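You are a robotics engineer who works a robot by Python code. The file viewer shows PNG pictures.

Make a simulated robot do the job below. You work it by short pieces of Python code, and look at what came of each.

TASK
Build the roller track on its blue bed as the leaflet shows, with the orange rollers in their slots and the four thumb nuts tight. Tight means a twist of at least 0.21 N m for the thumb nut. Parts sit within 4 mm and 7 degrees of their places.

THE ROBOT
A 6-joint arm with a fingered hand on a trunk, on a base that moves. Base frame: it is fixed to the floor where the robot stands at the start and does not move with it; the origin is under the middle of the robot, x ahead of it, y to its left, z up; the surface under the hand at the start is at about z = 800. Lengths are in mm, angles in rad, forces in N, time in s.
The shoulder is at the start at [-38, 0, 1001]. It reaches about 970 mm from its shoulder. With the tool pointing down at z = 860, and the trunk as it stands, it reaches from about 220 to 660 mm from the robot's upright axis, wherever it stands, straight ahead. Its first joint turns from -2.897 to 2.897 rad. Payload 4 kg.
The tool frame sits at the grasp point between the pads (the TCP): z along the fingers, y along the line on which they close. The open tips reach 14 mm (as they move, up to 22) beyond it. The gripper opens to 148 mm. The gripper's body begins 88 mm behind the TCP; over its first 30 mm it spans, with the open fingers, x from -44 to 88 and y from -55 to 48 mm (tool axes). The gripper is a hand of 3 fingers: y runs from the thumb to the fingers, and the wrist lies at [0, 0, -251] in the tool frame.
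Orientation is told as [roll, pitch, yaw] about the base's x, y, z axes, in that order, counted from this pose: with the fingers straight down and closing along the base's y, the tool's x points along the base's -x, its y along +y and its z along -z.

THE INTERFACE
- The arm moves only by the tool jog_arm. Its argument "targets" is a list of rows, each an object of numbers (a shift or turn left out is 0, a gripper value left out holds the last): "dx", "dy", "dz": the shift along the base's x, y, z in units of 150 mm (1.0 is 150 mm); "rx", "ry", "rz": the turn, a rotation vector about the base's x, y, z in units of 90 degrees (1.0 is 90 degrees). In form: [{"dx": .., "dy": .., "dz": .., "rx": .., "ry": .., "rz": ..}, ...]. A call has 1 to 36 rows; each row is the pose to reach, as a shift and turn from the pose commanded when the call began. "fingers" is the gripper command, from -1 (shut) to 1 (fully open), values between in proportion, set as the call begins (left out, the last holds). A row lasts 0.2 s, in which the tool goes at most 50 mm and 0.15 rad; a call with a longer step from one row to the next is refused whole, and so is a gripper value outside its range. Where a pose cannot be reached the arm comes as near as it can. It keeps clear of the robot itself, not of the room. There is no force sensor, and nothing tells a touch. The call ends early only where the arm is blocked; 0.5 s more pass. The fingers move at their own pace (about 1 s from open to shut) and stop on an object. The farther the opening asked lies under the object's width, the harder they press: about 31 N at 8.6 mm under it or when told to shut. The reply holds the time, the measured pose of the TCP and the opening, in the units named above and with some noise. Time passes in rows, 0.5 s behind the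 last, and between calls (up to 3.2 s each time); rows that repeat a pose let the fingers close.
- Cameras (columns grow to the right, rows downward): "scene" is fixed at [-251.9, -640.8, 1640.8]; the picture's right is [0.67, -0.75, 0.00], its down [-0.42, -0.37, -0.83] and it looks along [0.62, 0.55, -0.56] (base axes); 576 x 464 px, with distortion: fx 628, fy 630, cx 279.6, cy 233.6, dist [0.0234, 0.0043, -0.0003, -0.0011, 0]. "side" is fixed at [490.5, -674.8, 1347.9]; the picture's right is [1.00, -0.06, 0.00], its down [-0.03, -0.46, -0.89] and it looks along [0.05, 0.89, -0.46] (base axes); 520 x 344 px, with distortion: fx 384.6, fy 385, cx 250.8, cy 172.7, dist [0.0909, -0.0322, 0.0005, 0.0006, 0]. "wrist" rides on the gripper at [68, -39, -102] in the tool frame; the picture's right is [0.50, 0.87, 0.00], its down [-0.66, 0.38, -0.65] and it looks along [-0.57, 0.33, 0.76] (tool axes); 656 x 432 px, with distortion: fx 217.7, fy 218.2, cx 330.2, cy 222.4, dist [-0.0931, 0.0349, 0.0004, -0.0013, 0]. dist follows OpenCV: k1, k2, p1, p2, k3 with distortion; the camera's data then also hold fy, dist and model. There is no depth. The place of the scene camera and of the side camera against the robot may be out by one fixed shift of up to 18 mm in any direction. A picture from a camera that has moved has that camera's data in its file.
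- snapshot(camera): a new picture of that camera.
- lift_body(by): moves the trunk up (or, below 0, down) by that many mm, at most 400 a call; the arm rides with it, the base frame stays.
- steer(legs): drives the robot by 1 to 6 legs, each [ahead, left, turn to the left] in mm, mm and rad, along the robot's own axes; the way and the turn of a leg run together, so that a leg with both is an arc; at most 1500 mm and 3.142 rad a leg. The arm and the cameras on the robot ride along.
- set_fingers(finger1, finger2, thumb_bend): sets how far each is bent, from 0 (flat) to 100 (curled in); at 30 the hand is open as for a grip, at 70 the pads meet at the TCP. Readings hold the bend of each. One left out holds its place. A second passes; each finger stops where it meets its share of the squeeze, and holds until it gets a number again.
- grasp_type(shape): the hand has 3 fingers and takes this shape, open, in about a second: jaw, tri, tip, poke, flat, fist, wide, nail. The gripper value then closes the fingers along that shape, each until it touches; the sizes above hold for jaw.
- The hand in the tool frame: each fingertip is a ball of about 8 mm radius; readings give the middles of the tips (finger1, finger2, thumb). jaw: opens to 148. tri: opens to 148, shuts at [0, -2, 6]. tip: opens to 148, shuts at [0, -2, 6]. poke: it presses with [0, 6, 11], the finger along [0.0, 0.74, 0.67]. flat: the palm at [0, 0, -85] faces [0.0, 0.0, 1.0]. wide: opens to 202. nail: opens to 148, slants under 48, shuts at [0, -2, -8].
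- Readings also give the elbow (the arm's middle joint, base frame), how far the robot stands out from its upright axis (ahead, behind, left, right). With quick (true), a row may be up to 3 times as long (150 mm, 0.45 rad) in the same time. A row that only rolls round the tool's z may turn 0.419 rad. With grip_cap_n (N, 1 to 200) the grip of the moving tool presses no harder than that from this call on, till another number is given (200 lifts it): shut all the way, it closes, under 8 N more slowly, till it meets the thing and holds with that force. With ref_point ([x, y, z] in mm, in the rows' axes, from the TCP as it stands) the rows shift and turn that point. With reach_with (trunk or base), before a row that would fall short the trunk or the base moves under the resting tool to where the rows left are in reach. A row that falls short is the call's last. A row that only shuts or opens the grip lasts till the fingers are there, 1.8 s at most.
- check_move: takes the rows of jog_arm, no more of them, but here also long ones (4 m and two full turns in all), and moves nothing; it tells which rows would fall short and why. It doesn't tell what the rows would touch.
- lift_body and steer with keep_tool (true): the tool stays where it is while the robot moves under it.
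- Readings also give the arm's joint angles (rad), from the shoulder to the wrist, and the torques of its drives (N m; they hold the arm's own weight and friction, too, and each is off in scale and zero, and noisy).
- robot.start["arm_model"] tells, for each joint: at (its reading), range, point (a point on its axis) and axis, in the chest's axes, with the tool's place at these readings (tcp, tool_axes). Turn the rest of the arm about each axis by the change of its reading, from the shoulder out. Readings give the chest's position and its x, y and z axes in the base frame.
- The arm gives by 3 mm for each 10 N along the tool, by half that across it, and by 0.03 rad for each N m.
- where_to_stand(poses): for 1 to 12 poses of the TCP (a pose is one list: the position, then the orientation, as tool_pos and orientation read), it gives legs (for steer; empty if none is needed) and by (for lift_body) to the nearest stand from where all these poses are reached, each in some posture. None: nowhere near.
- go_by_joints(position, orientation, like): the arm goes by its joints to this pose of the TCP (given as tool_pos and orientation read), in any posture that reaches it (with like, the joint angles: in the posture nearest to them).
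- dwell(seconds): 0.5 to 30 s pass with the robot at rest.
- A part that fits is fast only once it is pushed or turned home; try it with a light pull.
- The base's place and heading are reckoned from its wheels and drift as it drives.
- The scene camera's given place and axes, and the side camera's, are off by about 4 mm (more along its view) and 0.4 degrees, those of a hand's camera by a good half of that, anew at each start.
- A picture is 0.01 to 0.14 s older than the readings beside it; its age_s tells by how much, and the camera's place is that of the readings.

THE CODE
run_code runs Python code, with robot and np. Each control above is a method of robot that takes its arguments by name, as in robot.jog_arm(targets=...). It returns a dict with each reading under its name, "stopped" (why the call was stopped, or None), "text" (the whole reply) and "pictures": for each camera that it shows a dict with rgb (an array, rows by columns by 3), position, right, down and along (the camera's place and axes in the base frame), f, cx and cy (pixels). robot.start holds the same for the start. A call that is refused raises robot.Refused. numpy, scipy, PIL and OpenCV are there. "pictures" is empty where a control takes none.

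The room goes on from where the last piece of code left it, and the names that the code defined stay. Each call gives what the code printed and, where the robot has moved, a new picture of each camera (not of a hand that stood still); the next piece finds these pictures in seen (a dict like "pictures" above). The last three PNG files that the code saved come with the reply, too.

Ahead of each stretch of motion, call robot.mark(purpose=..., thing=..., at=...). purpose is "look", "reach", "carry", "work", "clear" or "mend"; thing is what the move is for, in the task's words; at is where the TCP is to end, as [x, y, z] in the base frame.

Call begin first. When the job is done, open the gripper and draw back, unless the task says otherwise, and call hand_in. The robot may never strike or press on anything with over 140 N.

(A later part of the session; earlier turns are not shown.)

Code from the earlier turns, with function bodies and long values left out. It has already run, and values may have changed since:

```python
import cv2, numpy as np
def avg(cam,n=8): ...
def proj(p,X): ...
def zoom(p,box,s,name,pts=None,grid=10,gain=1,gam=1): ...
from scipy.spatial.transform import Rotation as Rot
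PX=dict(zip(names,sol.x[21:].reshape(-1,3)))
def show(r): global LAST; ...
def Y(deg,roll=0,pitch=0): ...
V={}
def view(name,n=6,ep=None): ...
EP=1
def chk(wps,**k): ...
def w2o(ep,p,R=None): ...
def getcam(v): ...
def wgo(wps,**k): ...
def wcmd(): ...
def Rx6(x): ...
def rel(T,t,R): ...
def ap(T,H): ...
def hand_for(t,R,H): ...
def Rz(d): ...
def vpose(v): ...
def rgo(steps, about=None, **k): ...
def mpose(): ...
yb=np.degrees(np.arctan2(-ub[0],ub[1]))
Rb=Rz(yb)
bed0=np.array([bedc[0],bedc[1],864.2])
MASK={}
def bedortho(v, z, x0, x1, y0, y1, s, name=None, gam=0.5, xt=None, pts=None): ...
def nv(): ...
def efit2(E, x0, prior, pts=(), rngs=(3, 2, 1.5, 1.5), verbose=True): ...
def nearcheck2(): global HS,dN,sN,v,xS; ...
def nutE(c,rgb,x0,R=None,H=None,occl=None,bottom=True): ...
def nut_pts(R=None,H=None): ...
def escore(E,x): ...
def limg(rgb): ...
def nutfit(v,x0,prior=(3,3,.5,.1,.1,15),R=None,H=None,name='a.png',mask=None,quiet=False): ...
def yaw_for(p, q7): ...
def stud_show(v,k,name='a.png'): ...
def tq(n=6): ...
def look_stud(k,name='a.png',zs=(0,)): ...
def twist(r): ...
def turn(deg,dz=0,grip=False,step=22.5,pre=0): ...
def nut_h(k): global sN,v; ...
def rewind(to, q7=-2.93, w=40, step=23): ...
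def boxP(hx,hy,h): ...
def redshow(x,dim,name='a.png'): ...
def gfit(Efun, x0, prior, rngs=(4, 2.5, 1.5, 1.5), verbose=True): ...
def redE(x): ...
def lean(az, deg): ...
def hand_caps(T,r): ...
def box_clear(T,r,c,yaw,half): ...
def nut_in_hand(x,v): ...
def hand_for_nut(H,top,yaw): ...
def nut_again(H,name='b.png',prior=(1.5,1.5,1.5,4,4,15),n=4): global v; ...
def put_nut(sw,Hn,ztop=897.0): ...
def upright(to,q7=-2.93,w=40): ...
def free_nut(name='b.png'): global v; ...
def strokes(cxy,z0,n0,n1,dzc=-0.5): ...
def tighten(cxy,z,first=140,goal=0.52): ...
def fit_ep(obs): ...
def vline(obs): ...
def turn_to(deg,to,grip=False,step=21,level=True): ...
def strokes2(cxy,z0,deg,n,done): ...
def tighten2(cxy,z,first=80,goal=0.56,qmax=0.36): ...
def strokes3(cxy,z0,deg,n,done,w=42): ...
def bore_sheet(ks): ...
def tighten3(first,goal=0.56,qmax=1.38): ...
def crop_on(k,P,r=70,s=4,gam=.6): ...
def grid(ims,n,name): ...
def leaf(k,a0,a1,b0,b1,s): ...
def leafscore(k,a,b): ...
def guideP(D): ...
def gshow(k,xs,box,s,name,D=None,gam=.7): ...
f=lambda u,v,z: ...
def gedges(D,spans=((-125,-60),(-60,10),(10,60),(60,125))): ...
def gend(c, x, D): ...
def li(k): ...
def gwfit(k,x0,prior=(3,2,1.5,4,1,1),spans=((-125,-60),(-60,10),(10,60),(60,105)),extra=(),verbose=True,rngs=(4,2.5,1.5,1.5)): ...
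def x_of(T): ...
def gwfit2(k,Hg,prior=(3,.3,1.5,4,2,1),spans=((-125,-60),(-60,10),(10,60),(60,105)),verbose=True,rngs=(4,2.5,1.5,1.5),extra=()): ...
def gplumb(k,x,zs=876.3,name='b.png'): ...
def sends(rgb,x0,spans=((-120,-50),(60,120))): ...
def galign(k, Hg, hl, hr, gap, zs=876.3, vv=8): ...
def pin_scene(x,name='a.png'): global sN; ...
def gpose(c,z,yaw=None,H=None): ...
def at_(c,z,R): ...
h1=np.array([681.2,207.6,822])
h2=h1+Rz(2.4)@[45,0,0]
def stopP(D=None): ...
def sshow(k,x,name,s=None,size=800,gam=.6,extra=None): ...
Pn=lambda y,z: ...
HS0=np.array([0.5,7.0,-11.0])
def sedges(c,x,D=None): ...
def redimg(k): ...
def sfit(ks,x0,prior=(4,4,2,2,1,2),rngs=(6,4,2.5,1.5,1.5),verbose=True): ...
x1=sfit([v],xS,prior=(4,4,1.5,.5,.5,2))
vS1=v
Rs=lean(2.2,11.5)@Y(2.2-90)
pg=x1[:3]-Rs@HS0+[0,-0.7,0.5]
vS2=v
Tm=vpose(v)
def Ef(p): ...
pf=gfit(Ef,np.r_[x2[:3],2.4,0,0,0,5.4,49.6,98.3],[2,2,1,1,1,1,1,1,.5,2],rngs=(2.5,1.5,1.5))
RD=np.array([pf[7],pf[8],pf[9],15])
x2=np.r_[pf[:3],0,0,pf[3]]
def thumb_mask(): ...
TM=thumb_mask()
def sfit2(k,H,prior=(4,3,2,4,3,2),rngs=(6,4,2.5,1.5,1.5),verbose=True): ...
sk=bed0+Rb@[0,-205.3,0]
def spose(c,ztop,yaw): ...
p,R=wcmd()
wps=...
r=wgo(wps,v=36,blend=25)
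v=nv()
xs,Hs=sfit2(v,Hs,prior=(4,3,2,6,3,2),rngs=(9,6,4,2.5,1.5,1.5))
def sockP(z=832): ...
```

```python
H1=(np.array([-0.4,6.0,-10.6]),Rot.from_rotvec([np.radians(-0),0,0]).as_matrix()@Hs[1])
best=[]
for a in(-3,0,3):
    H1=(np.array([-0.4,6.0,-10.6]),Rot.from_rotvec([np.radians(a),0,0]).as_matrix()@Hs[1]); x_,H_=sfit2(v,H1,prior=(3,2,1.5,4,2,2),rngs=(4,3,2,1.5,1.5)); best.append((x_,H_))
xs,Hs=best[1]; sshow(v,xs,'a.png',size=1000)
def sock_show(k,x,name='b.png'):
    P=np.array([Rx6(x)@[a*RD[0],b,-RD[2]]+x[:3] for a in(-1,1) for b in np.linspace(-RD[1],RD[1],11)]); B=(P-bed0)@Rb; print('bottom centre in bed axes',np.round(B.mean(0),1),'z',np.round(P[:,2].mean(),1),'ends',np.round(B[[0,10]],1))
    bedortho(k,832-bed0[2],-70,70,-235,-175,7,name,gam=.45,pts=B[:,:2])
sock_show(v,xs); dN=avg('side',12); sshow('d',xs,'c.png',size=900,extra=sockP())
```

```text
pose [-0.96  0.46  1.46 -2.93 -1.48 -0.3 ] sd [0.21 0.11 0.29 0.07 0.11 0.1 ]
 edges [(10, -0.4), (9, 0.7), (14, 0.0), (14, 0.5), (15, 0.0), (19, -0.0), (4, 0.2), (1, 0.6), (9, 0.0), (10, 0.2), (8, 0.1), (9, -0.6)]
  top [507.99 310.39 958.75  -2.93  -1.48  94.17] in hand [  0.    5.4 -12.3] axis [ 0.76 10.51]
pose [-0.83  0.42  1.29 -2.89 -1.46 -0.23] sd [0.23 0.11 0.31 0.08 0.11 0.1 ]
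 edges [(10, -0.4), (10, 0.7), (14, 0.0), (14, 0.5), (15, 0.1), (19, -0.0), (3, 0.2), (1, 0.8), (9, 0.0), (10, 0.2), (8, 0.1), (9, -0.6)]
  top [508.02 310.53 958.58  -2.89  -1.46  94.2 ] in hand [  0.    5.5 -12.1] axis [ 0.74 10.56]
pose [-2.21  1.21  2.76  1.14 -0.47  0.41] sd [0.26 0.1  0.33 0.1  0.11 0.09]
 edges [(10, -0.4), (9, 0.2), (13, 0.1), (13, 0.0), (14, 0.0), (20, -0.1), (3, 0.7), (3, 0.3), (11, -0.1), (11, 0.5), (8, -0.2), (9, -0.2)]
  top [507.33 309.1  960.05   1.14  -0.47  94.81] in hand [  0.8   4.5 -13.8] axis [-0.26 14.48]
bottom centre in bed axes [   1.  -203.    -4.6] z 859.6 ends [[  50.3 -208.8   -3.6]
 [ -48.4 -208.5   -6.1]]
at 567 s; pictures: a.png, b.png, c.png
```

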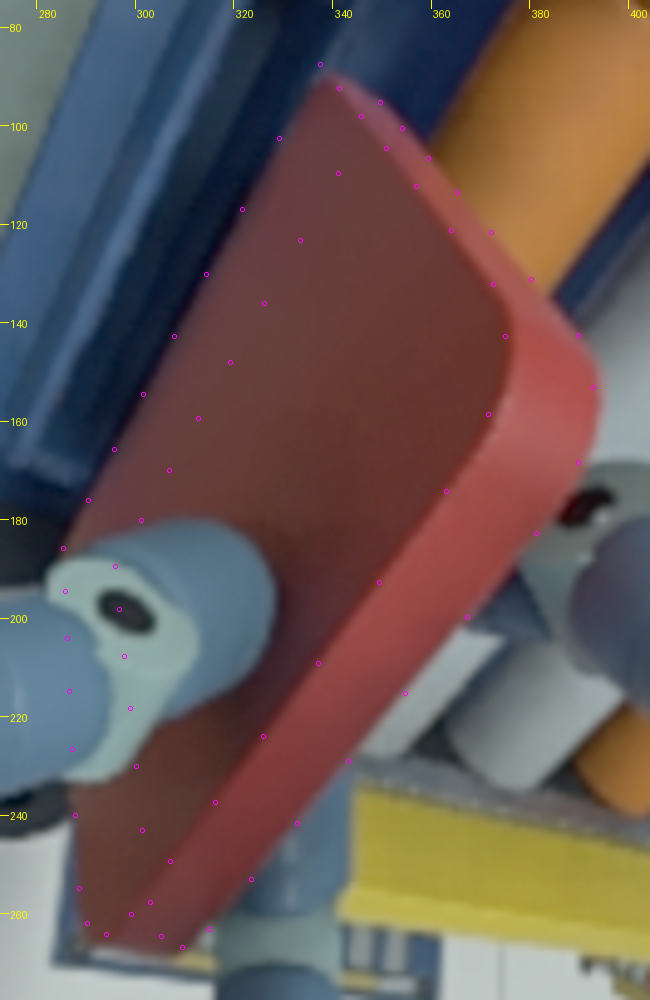

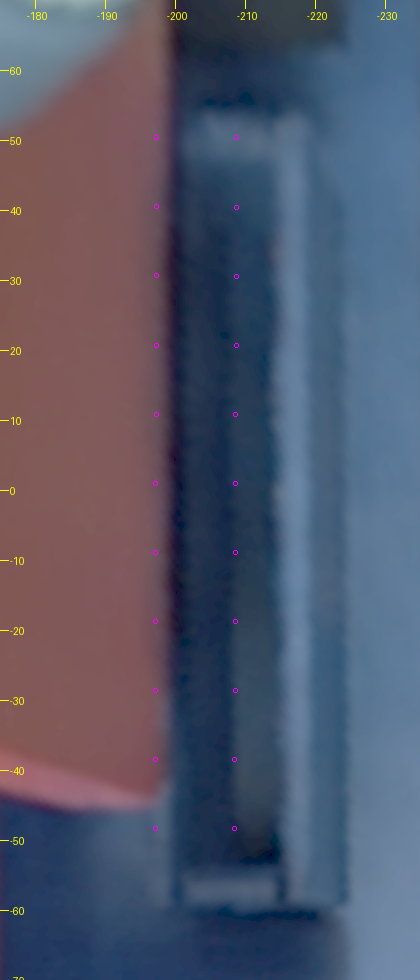

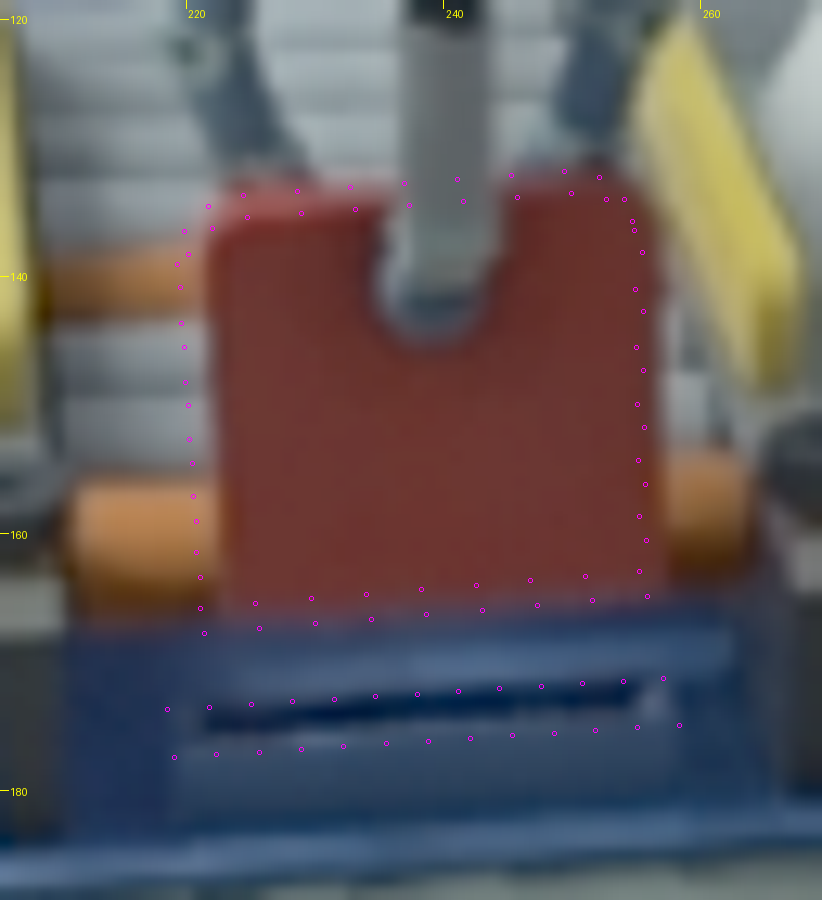

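```python
c=getcam(v); nNR=np.r_[PX['stNR_t'][:2],895.3]; skc=lambda a,b,z=832:bed0+Rb@[a,-205.3+b,z-bed0[2]]
def crop2(k,P,r=22,s=12,gam=.5):
    c=getcam(k); uv=proj(c,np.array(P,float)); u=np.round(uv).astype(int); return zoom(V[k],(u[0]-r,u[1]-r,u[0]+r,u[1]+r),s,'a.png',gam=gam,grid=10,pts=uv)
grid([crop2(v,nNR,s=9),crop2(v,(h1+h2)/2,s=9),crop2(v,skc(-56.5,-11.5),s=9),crop2(v,skc(56.5,-11.5),s=9),crop2(v,np.r_[PX['stNL_t'][:2],895.3],s=9),crop2(v,PX['ns_r'],s=9)],3,'a.png')
print(proj(c,np.array([h1,h2])))
```

```text
[[155.767 209.035]
 [153.371 232.454]]
at 567 s; pictures: a.png
```

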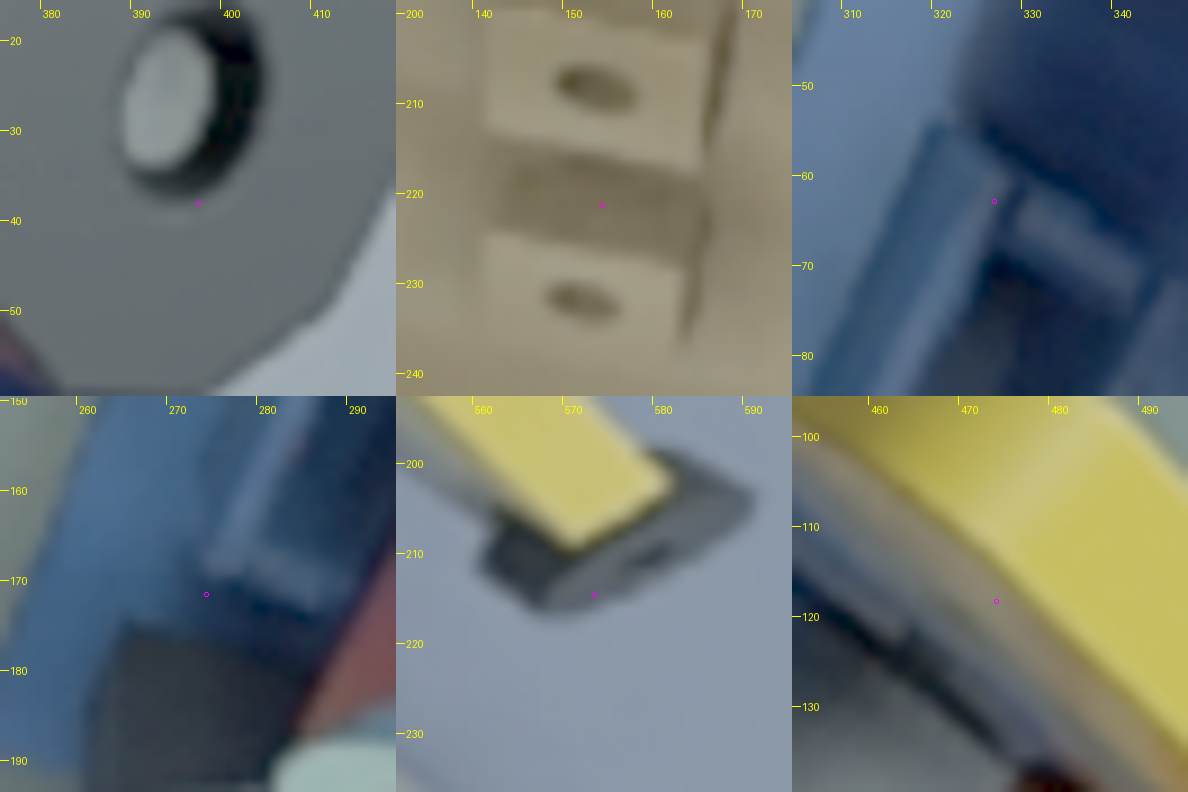

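```python
pc,Rc=wcmd()
fit_ep([(v,nNR,np.array([397,26.7])),(v,h1,np.array([153.8,208.3])),(v,h2,np.array([152.2,232.2])),(v,skc(-56.5,-11.5),np.array([326,58.])),(v,skc(56.5,-11.5),np.array([273.4,169.])),(v,np.r_[PX['stNL_t'][:2],895.3],np.array([579,210.]))])
def sfit3(k,H,prior=(4,3,2,4,3,2),rngs=(4,3,2,1.5,1.5),side=True,wt=1.5):
    Tm=vpose(k); x0=x_of(ap(Tm,H)); Q=Rz(x0[5]); xl=x_of((np.zeros(3),Q.T@Rx6(x0)))
    def loc(c):
        c2=dict(c); c2['position']=Q.T@(c['position']-x0[:3])
        for n in('right','down','along'): c2[n]=Q.T@c[n]
        return c2
    L=li(k); MASK[id(L)]=TM; c2=loc(getcam(k)); E=[(c2,L,a,b) for a,b in sedges(c2,xl)]
    if side:
        c3=loc(getcam('d')); rgb=dN['rgb'].astype(np.float32); Ld=np.repeat((rgb[...,0]-rgb[...,2])[...,None]*1.0,3,2); Ld=limg(dN['rgb']); hx,hy,h,r=RD
        E+=[(c3,Ld,[-hx,sy*hy,-a],[-hx,sy*hy,-b],wt) for sy in(-1,1) for a,b in((18,42),(42,68))]
    xl=efit2(E,xl,prior,rngs=rngs); MASK.pop(id(L))
    x=x_of((x0[:3]+Q@xl[:3],Q@Rx6(xl))); H=rel(Tm,x[:3],Rx6(x)); print('  top',np.round(x,2),'in hand',np.round(H[0],1),'axis',np.round(np.degrees(H[1][:2,2]),2)); return x,H
H1=(np.array([-0.4,5.8,-11.0]),Rot.from_rotvec([0,np.radians(0),0]).as_matrix()@Hs[1])
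xs,Hs=sfit3(v,H1); sshow(v,xs,'a.png',size=1000); sock_show(v,xs); sshow('d',xs,'c.png',size=900,extra=sockP())
```

```text
was [ -0.628 -10.506] 0.16602545781615832 now [-1.95  -3.291] -0.43421846359783595 res px [ 0.1  0.1  0.4 -0.   0.2 -0.1 -0.8 -1.4 -0.  -0.  -0.   0.8] dv [[-0.   0.  -0.6]]
pose [-0.57  0.43  0.98 -2.95 -1.44 -0.1 ] sd [0.21 0.1  0.29 0.07 0.11 0.1 ]
 edges [(10, -0.4), (10, 0.6), (14, 0.0), (14, 0.5), (15, 0.0), (19, -0.0), (4, 0.3), (2, 0.6), (9, 0.0), (10, 0.1), (8, 0.0), (9, -0.7), (2, 0.3), (2, 0.3), (2, 0.8), (2, 0.8)]
  top [511.15 313.58 957.97  -2.95  -1.44  93.5 ] in hand [  0.    5.5 -12.1] axis [ 0.83 10.55]
bottom centre in bed axes [   4.4 -200.1   -5.2] z 859.0 ends [[  53.6 -206.5   -4.2]
 [ -45.  -205.1   -6.7]]
at 567 s; pictures: a.png, b.png, c.png
```

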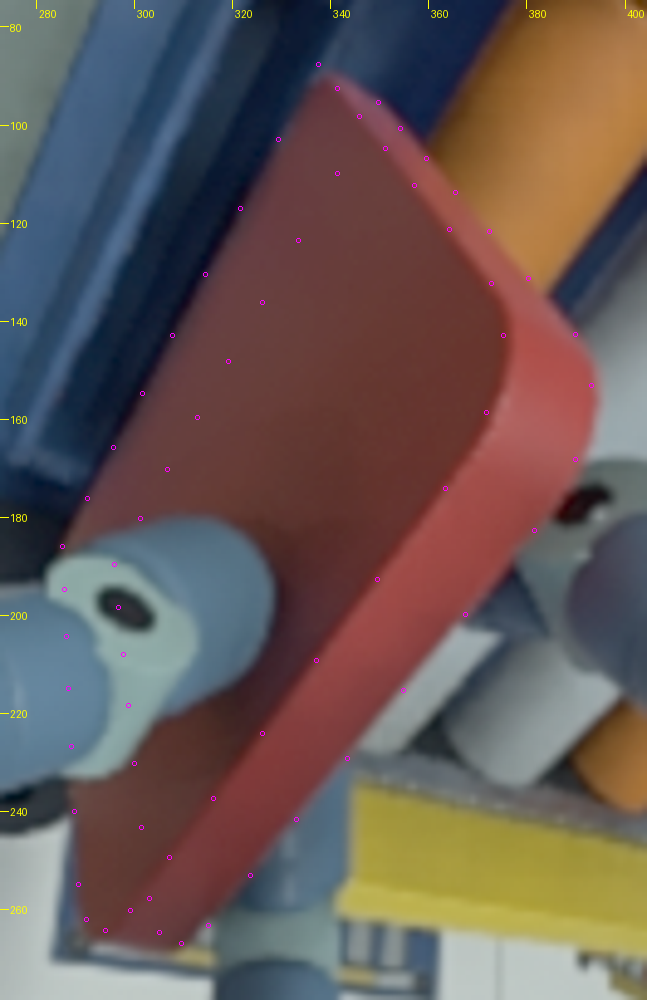

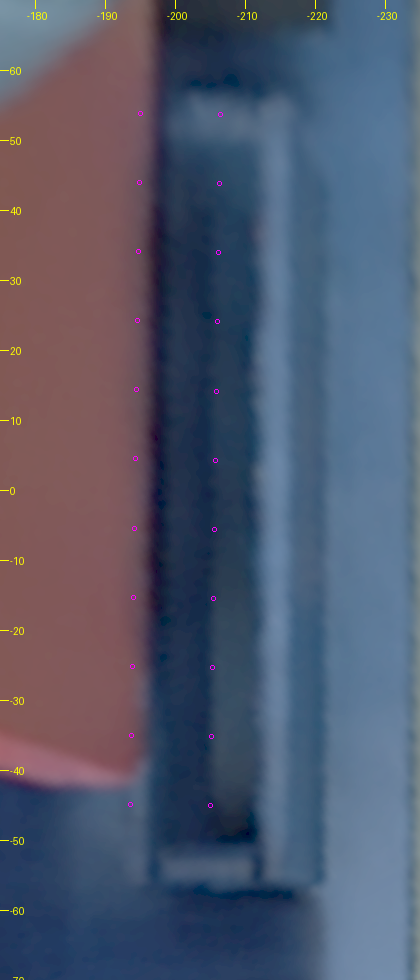

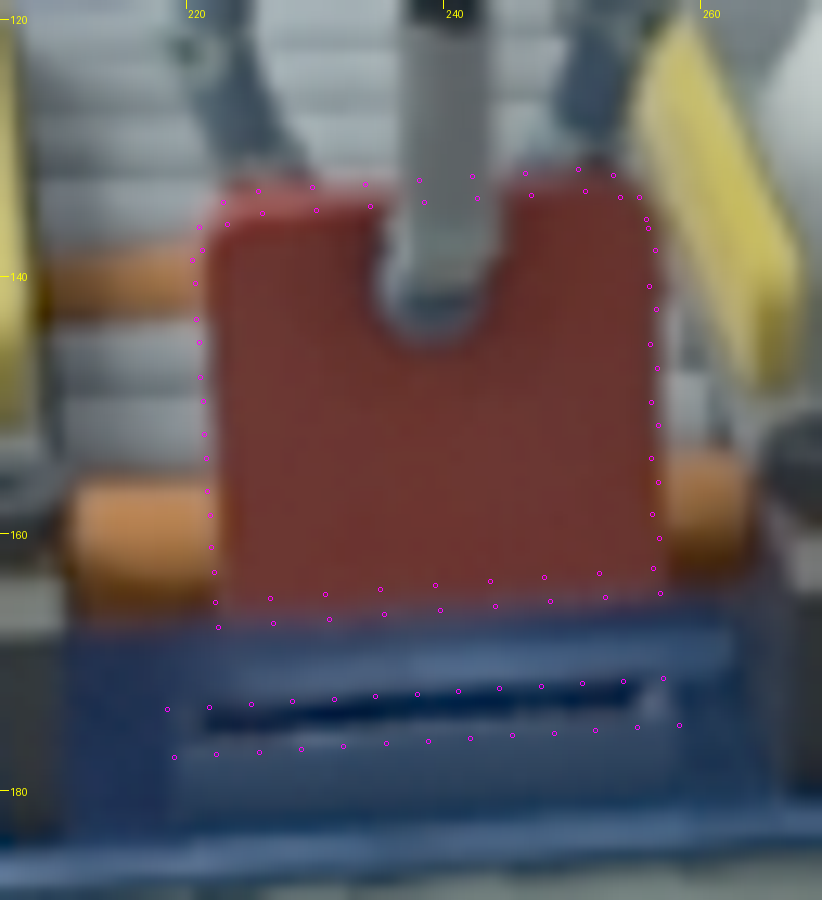

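```python
def salign(x,tgt,zb,vv=8,dp=0):
    x=np.array(x,float); x[4]+=dp; R=Rx6(x); b=x[:3]+R@[0,0,-RD[2]]; rv=np.degrees(Rot.from_matrix(Rz(yb+90)@R.T).as_rotvec())
    b0=np.array(xs[:3])+Rx6(xs)@[0,0,-RD[2]]; sh=np.r_[(bed0+Rb@np.r_[tgt,0]-b0)[:2],zb-b0[2]]; print('shift',sh,'turn',rv)
    return rgo([(sh*[1,1,.45],rv),(sh,rv)],about=b0,v=vv,w=.04,blend=2)
r=salign(xs,[-0.7,-205.2],838,dp=0.5)
v=nv(); view(v,8); dN=avg('side',12); xs,Hs=sfit3(v,Hs,side=False); sshow(v,xs,'a.png',size=1000); sock_show(v,xs); sshow('d',xs,'c.png',size=900,extra=sockP())
```

```text
shift [ -4.651  -5.481 -21.018] turn [-3.007  0.733  0.824]
t 568.7 stopped: None | pos [507.5, 313.2, 924.5] ori [0.186, 0.005, 0.092] w 14.4 
  tips [[19.6, 12.5, 5.9], [-21.4, 11.9, 4.8], [-0.4, -9.4, 5.0]] bend [61.0, 62.0, 68.0] 
  q [-0.75, 0.74, 0.0, 1.518, 0.129, 0.702, -1.0] tq [-1.68, -20.17, -1.34, -5.89, 0.09, -0.28, 0.12] 
  base [110.9, -122.6, 0.009] chest [65.5, -126.0, 1156.3] [0.995, 0.0093, -0.0993] travel [-300.0, 17.0] out [468.0, 260.0, 474.0, 260.0]
  err [-0.7 -0.3 -0.2] [ 0.07 -0.01  0.08] rows 5
pose [-4.91  1.03  3.57 -1.8   0.66  0.36] sd [0.21 0.11 0.31 0.08 0.12 0.09]
 edges [(10, -0.0), (10, -0.2), (11, 0.2), (15, -0.1), (15, 0.2), (20, -0.1), (3, -0.4), (1, 0.4), (9, -0.1), (10, 0.4), (7, 0.0), (8, -0.3)]
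  top [509.34 306.53 941.49  -1.8    0.66  94.73] in hand [  1.1   1.3 -16.5] axis [-0.41  8.9 ]
bottom centre in bed axes [  -1.7 -208.9  -21.8] z 842.4 ends [[  47.7 -214.3  -22.5]
 [ -51.  -215.   -21.4]]
at 569 s; pictures: scene, wrist, side, a.png, b.png, c.png
```

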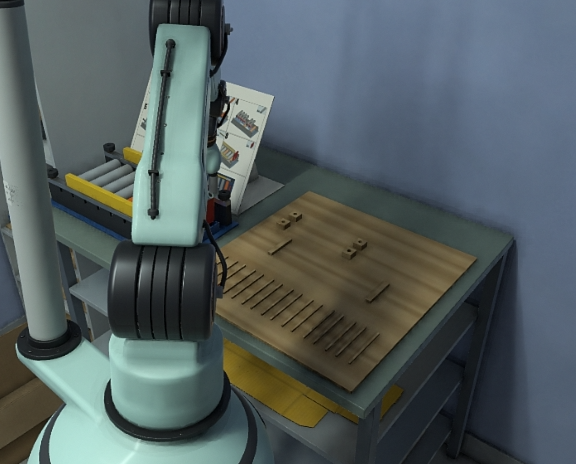

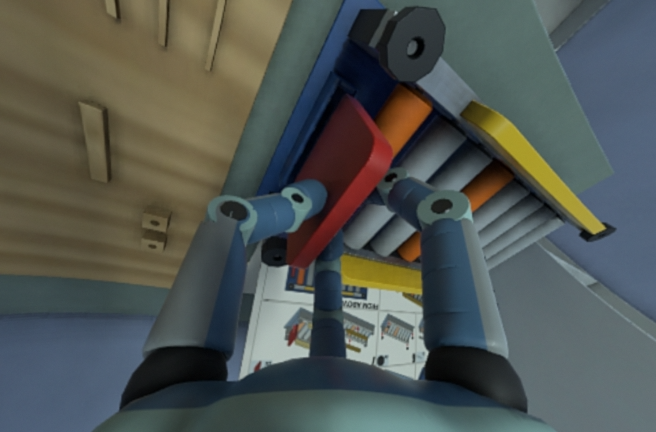

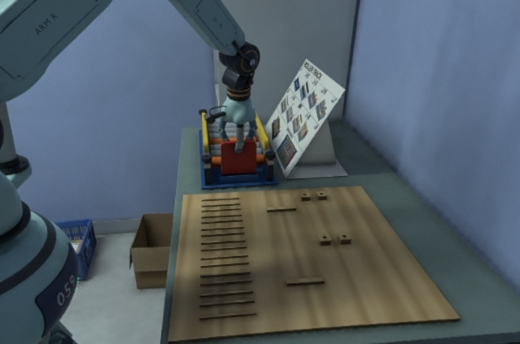

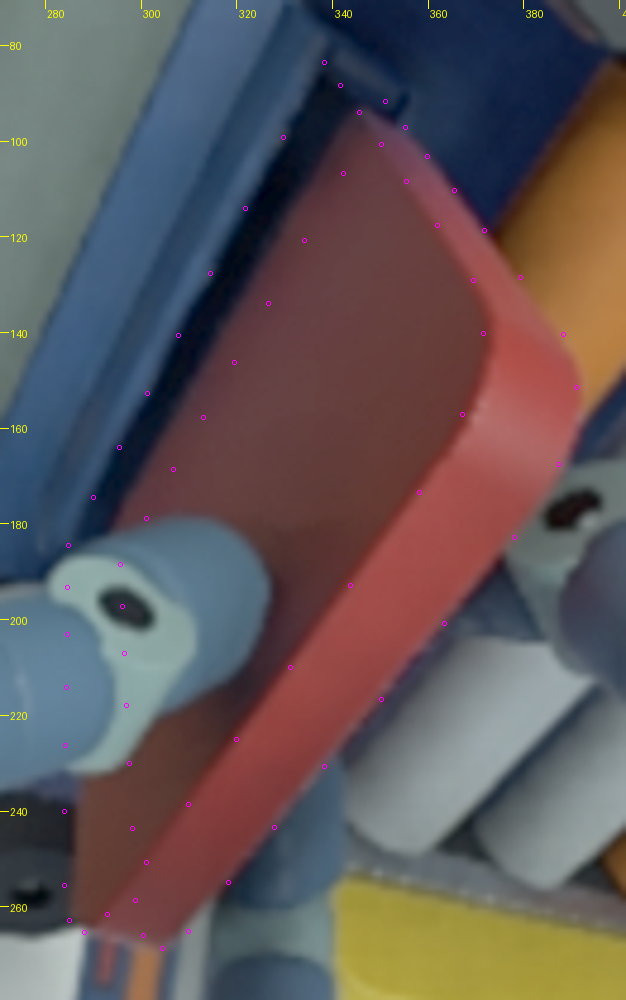

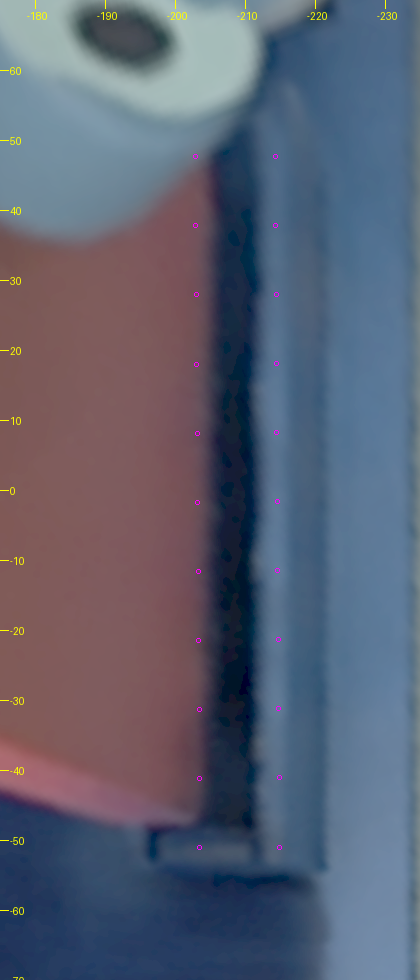

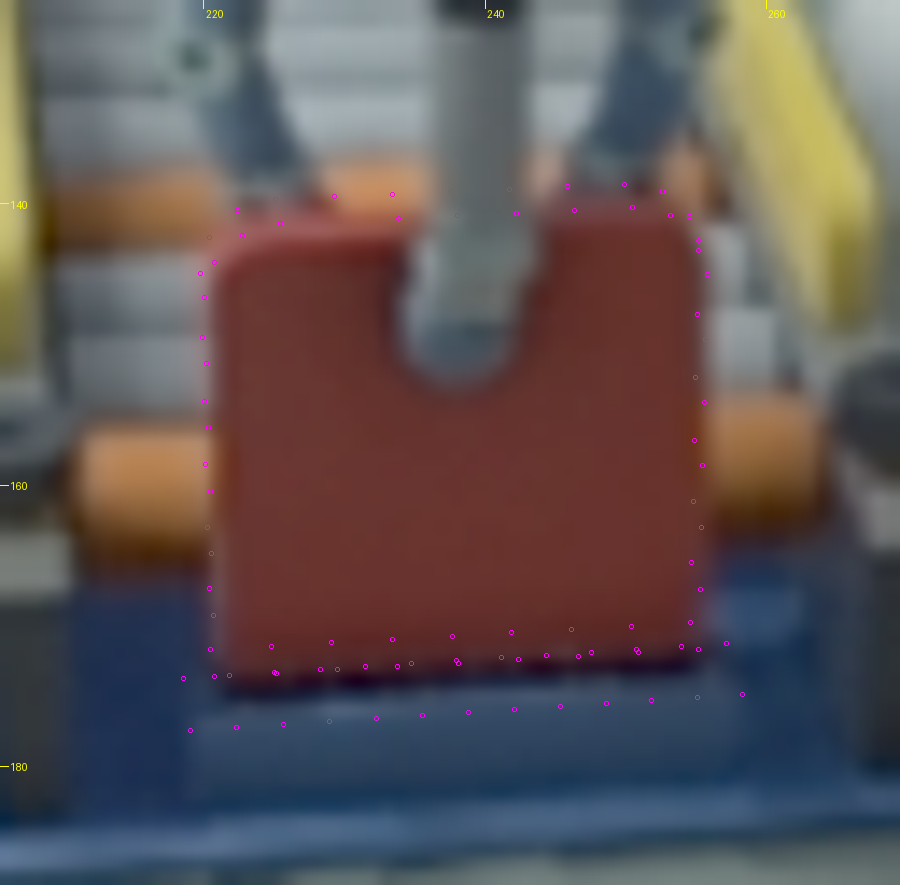

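```python
def chroma(rgb):
    f=cv2.GaussianBlur(rgb.astype(np.float32),(0,0),.6); red=(f[...,0]-f[...,1]*1.0); return np.stack([red*1.5,red*1.5,np.log(f[...,0]+10)*40],-1).astype(np.float32)
def sfit4(k,H,prior=(4,2,1.5,5,2,2),rngs=(6,4,2.5,1.5,1.5)):
    Tm=vpose(k); x0=x_of(ap(Tm,H)); Q=Rz(x0[5]); xl=x_of((np.zeros(3),Q.T@Rx6(x0))); c=getcam(k); c2=dict(c); c2['position']=Q.T@(c['position']-x0[:3])
    for n in('right','down','along'): c2[n]=Q.T@c[n]
    L=li(k); C=chroma(V[k]['rgb']); MASK[id(L)]=TM; MASK[id(C)]=TM
    E=[(c2,C if a[2]==-RD[2] and b[2]==-RD[2] else L,a,b) for a,b in sedges(c2,xl)]
    xl=efit2(E,xl,prior,rngs=rngs); MASK.pop(id(L)); MASK.pop(id(C))
    x=x_of((x0[:3]+Q@xl[:3],Q@Rx6(xl))); H=rel(Tm,x[:3],Rx6(x)); print('  top',np.round(x,2),'in hand',np.round(H[0],1),'axis',np.round(np.degrees(H[1][:2,2]),2)); return x,H
Tm=vpose(v); x0=x_of(ap(Tm,(np.array([0,4.0,-11.5]),Hs[1]))); x0[3]=-3.5; x0[4]=-0.3
xs,Hs=sfit4(v,rel(Tm,x0[:3],Rx6(x0)),rngs=(4,3,2,1.5,1.5)); sshow(v,xs,'a.png',size=1000); sock_show(v,xs); sshow('d',xs,'c.png',size=900,extra=sockP())
```

```text
pose [-2.31  0.18  2.61 -5.22  0.01 -0.52] sd [0.19 0.1  0.27 0.07 0.11 0.09]
 edges [(10, -0.3), (10, -0.1), (11, 0.2), (15, 0.0), (15, 0.3), (19, -0.3), (3, 0.0), 0, (8, 0.0), (9, 0.0), (6, 0.7), (8, -0.3)]
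  top [510.14 307.86 939.68  -5.22   0.01  94.22] in hand [  0.2   2.2 -14.5] axis [0.29 5.51]
bottom centre in bed axes [   0.4 -201.8  -23.2] z 841.0 ends [[  49.7 -207.6  -23.7]
 [ -49.  -207.3  -23.7]]
at 569 s; pictures: a.png, b.png, c.png
```

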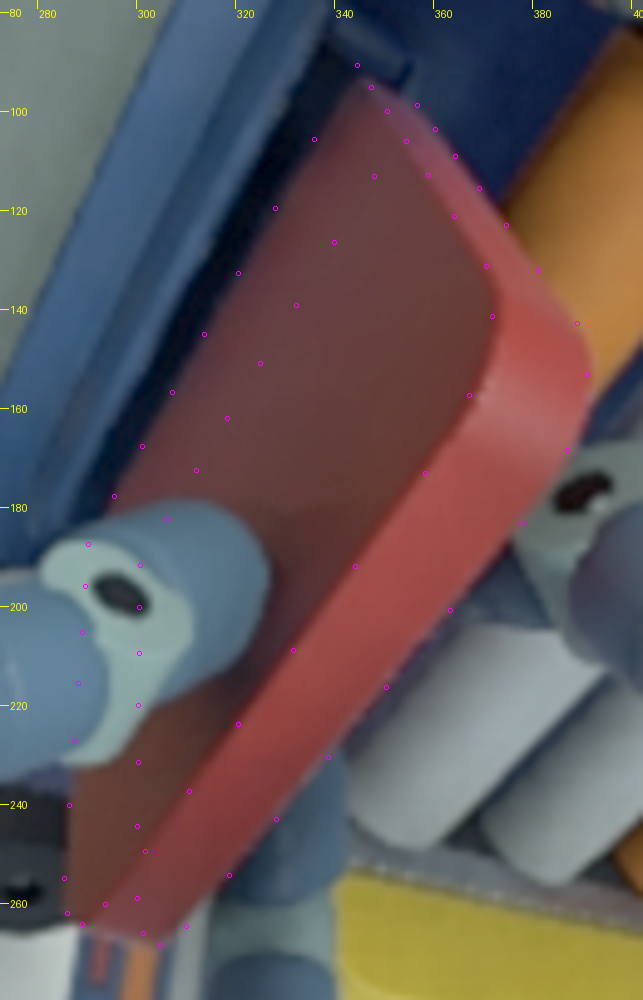

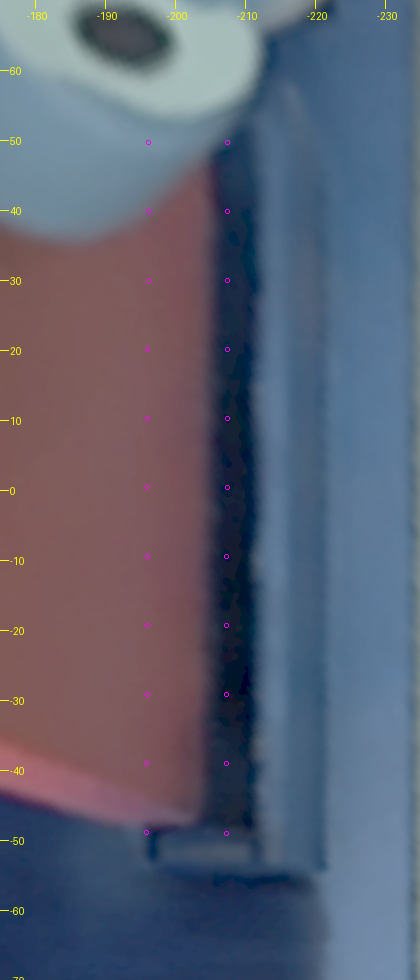

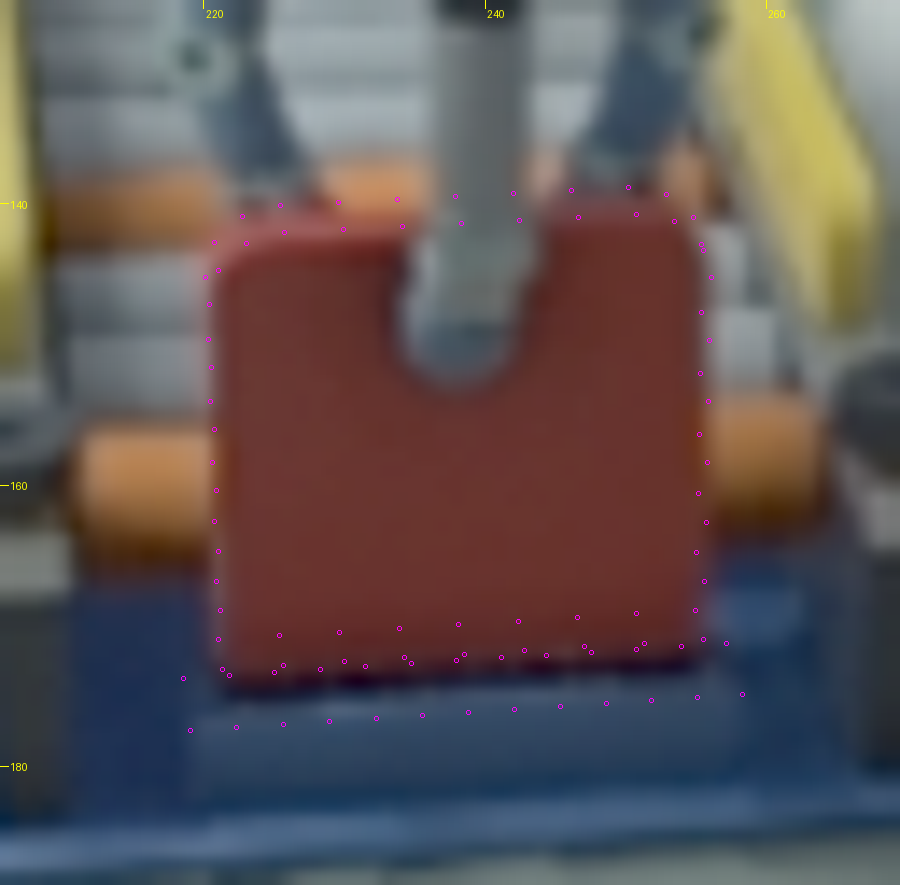

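```python
xs[2]-=2.5; xs[:3]+=Rb@[0,1.0,0]; print((xs[:3]+Rx6(xs)@[0,0,-RD[2]]-bed0)@Rb)
Hs=rel(vpose(v),xs[:3],Rx6(xs))
r=salign(xs,[1.0,-204.4],836.5,vv=4)
v=nv(); view(v,8); dN=avg('side',12); xs,Hs=sfit4(v,Hs,prior=(4,2,.4,5,1,2),rngs=(4,3,2,1.5,1.5)); sshow(v,xs,'a.png',size=1000); sock_show(v,xs); sshow('d',xs,'c.png',size=900,extra=sockP())
```

```text
[   0.356 -200.771  -25.719]
shift [ 0.918 -3.57  -1.981] turn [-5.202 -0.399  0.136]
t 569.9 stopped: None | pos [508.0, 317.5, 922.9] ori [0.096, 0.008, 0.088] w 14.4 
  tips [[19.6, 12.5, 5.9], [-21.4, 11.9, 4.8], [-0.4, -9.4, 5.0]] bend [62.0, 62.0, 68.0] 
  q [-0.784, 0.782, 0.0, 1.433, 0.012, 0.801, -0.88] tq [-2.34, -20.54, -1.24, -5.92, -0.09, -0.23, 0.15] 
  base [110.9, -122.7, 0.009] chest [65.5, -126.0, 1156.3] [0.995, 0.0093, -0.0993] travel [-300.0, 17.0] out [467.0, 260.0, 482.0, 260.0]
  err [-0.5 -0.3 -0.4] [ 0.12  0.12 -0.25] rows 5
pose [-0.4  -0.31  1.4  -0.07  0.44 -0.16] sd [0.16 0.11 0.28 0.07 0.12 0.09]
 edges [(10, -0.2), (9, -0.4), (11, 0.7), (13, -0.5), (15, 0.1), (19, -0.0), (3, 0.3), 0, (8, 0.7), (9, -0.1), (4, -0.0), (8, -0.1)]
  top [510.74 314.06 937.07  -0.07   0.44  93.96] in hand [ -0.1   2.5 -13.3] axis [0.   5.39]
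bottom centre in bed axes [   0.7 -204.5  -26.2] z 838.0 ends [[  50.  -210.6  -26.6]
 [ -48.7 -209.9  -25.9]]
at 570 s; pictures: scene, wrist, side, a.png, b.png, c.png
```

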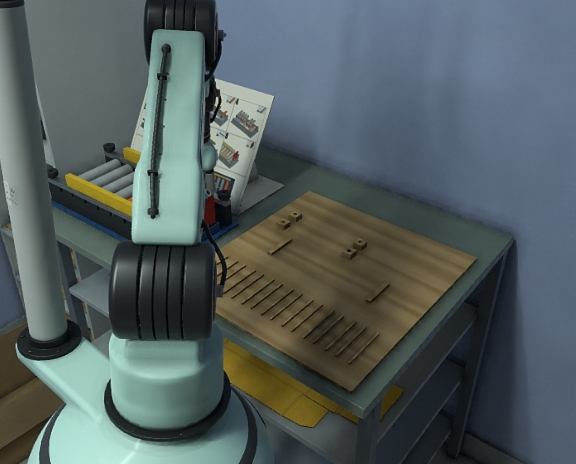

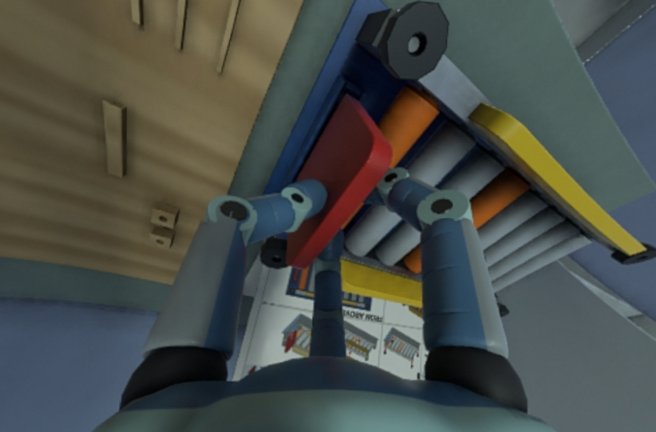

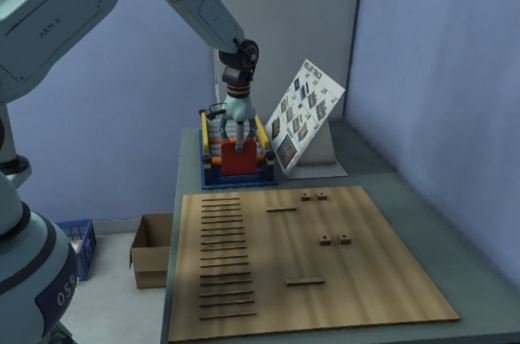

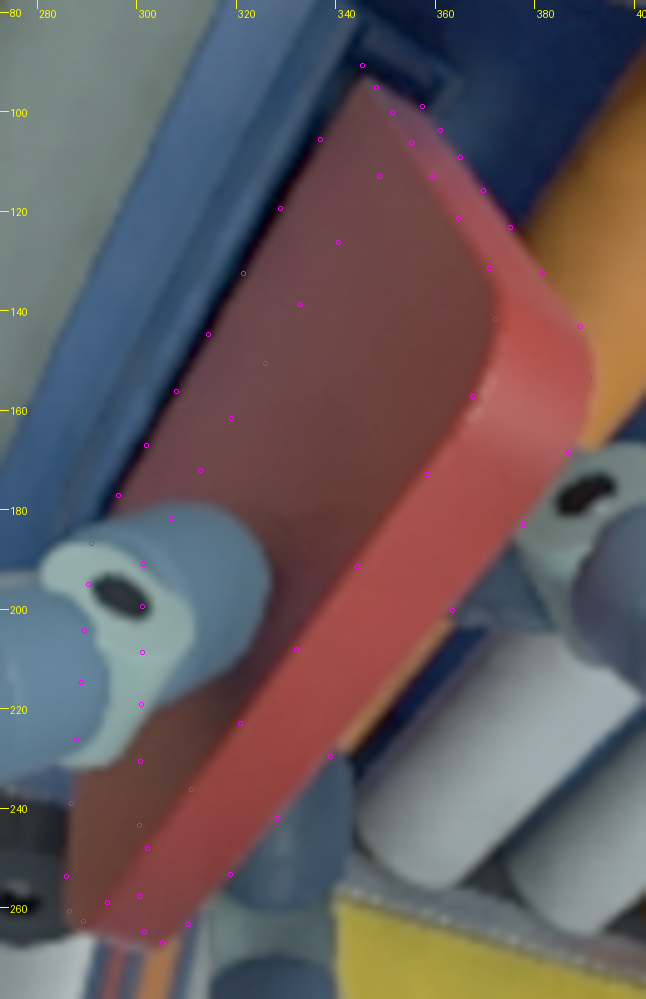

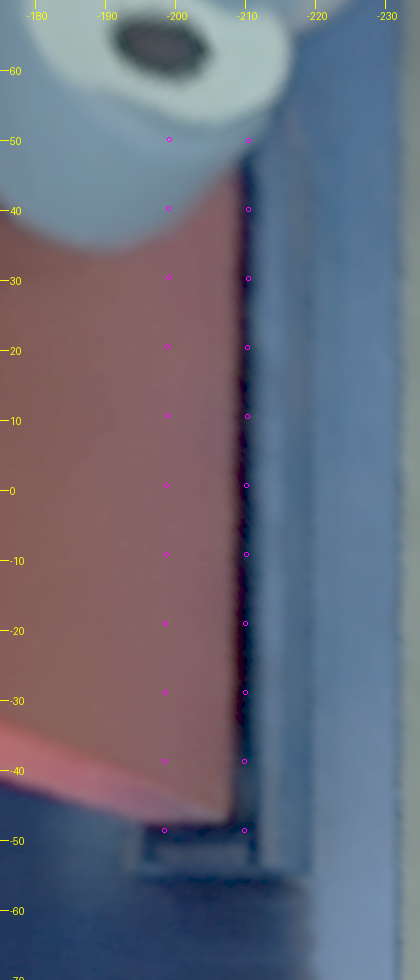

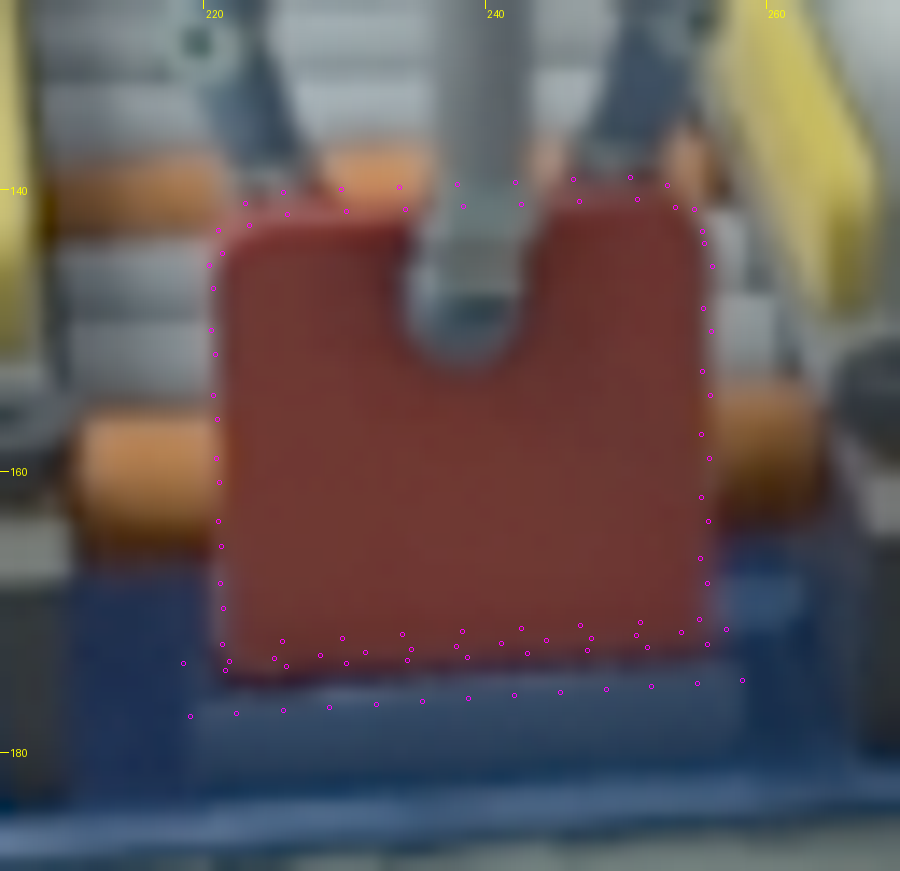

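```python
t0=r['joint torques'][1]; d=Rb@[0.3,0.6,0]
r=rgo([(d+[0,0,-2],[0,0,0]),(d+[0,0,-12],[0,0,0])],v=4,blend=1)
ez=mpose()[0][2]-wcmd()[0][2]; print(ez)
if ez<1.6 and r['joint torques'][1]<t0+1.8:
    r=rgo([([0,0,-15],[0,0,0])],v=4,blend=1); print(mpose()[0][2]-wcmd()[0][2])
v=nv(); view(v,8); dN=avg('side',12); Tm=vpose(v); xs=x_of(ap(Tm,Hs)); print(xs); sshow(v,xs,'a.png',size=1000); sshow('d',xs,'c.png',size=900,extra=sockP())
```

```text
t 571.4 stopped: None | pos [508.4, 319.6, 910.7] ori [0.102, 0.006, 0.09] w 11.0 
  tips [[20.5, 9.1, 5.3], [-19.5, 10.3, 4.7], [-0.3, -7.1, 4.5]] bend [62.0, 63.0, 69.0] 
  q [-0.782, 0.801, 0.0, 1.435, 0.019, 0.775, -0.887] tq [-1.0, -19.54, -1.27, -5.68, -0.55, 0.27, 0.12] 
  base [110.9, -122.6, 0.009] chest [65.4, -125.9, 1156.3] [0.995, 0.0093, -0.0993] travel [-300.0, 17.0] out [467.0, 260.0, 483.0, 260.0]
  err [-0.4  1.2 -0.6] [ 0.48  0.04 -0.14] rows 6
0.29171905749001326
t 572.9 stopped: None | pos [508.6, 320.0, 898.4] ori [0.102, 0.003, 0.092] w 11.0 
  tips [[20.5, 9.1, 5.3], [-19.5, 10.3, 4.7], [-0.3, -7.1, 4.5]] bend [62.0, 62.0, 69.0] 
  q [-0.782, 0.824, 0.0, 1.436, 0.016, 0.749, -0.885] tq [-0.38, -19.11, -1.14, -4.43, -0.5, 0.35, 0.08] 
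  base [110.9, -122.6, 0.009] chest [65.3, -126.1, 1156.4] [0.995, 0.0093, -0.099] travel [-300.0, 17.0] out [466.0, 260.0, 483.0, 260.0]
  err [-0.2  1.6  2.1] [ 0.49 -0.13 -0.03] rows 6
0.6633689067667774
[510.435 314.262 910.485  -0.407   0.169  94.03 ]
at 573 s; pictures: scene, wrist, side, a.png, c.png
```

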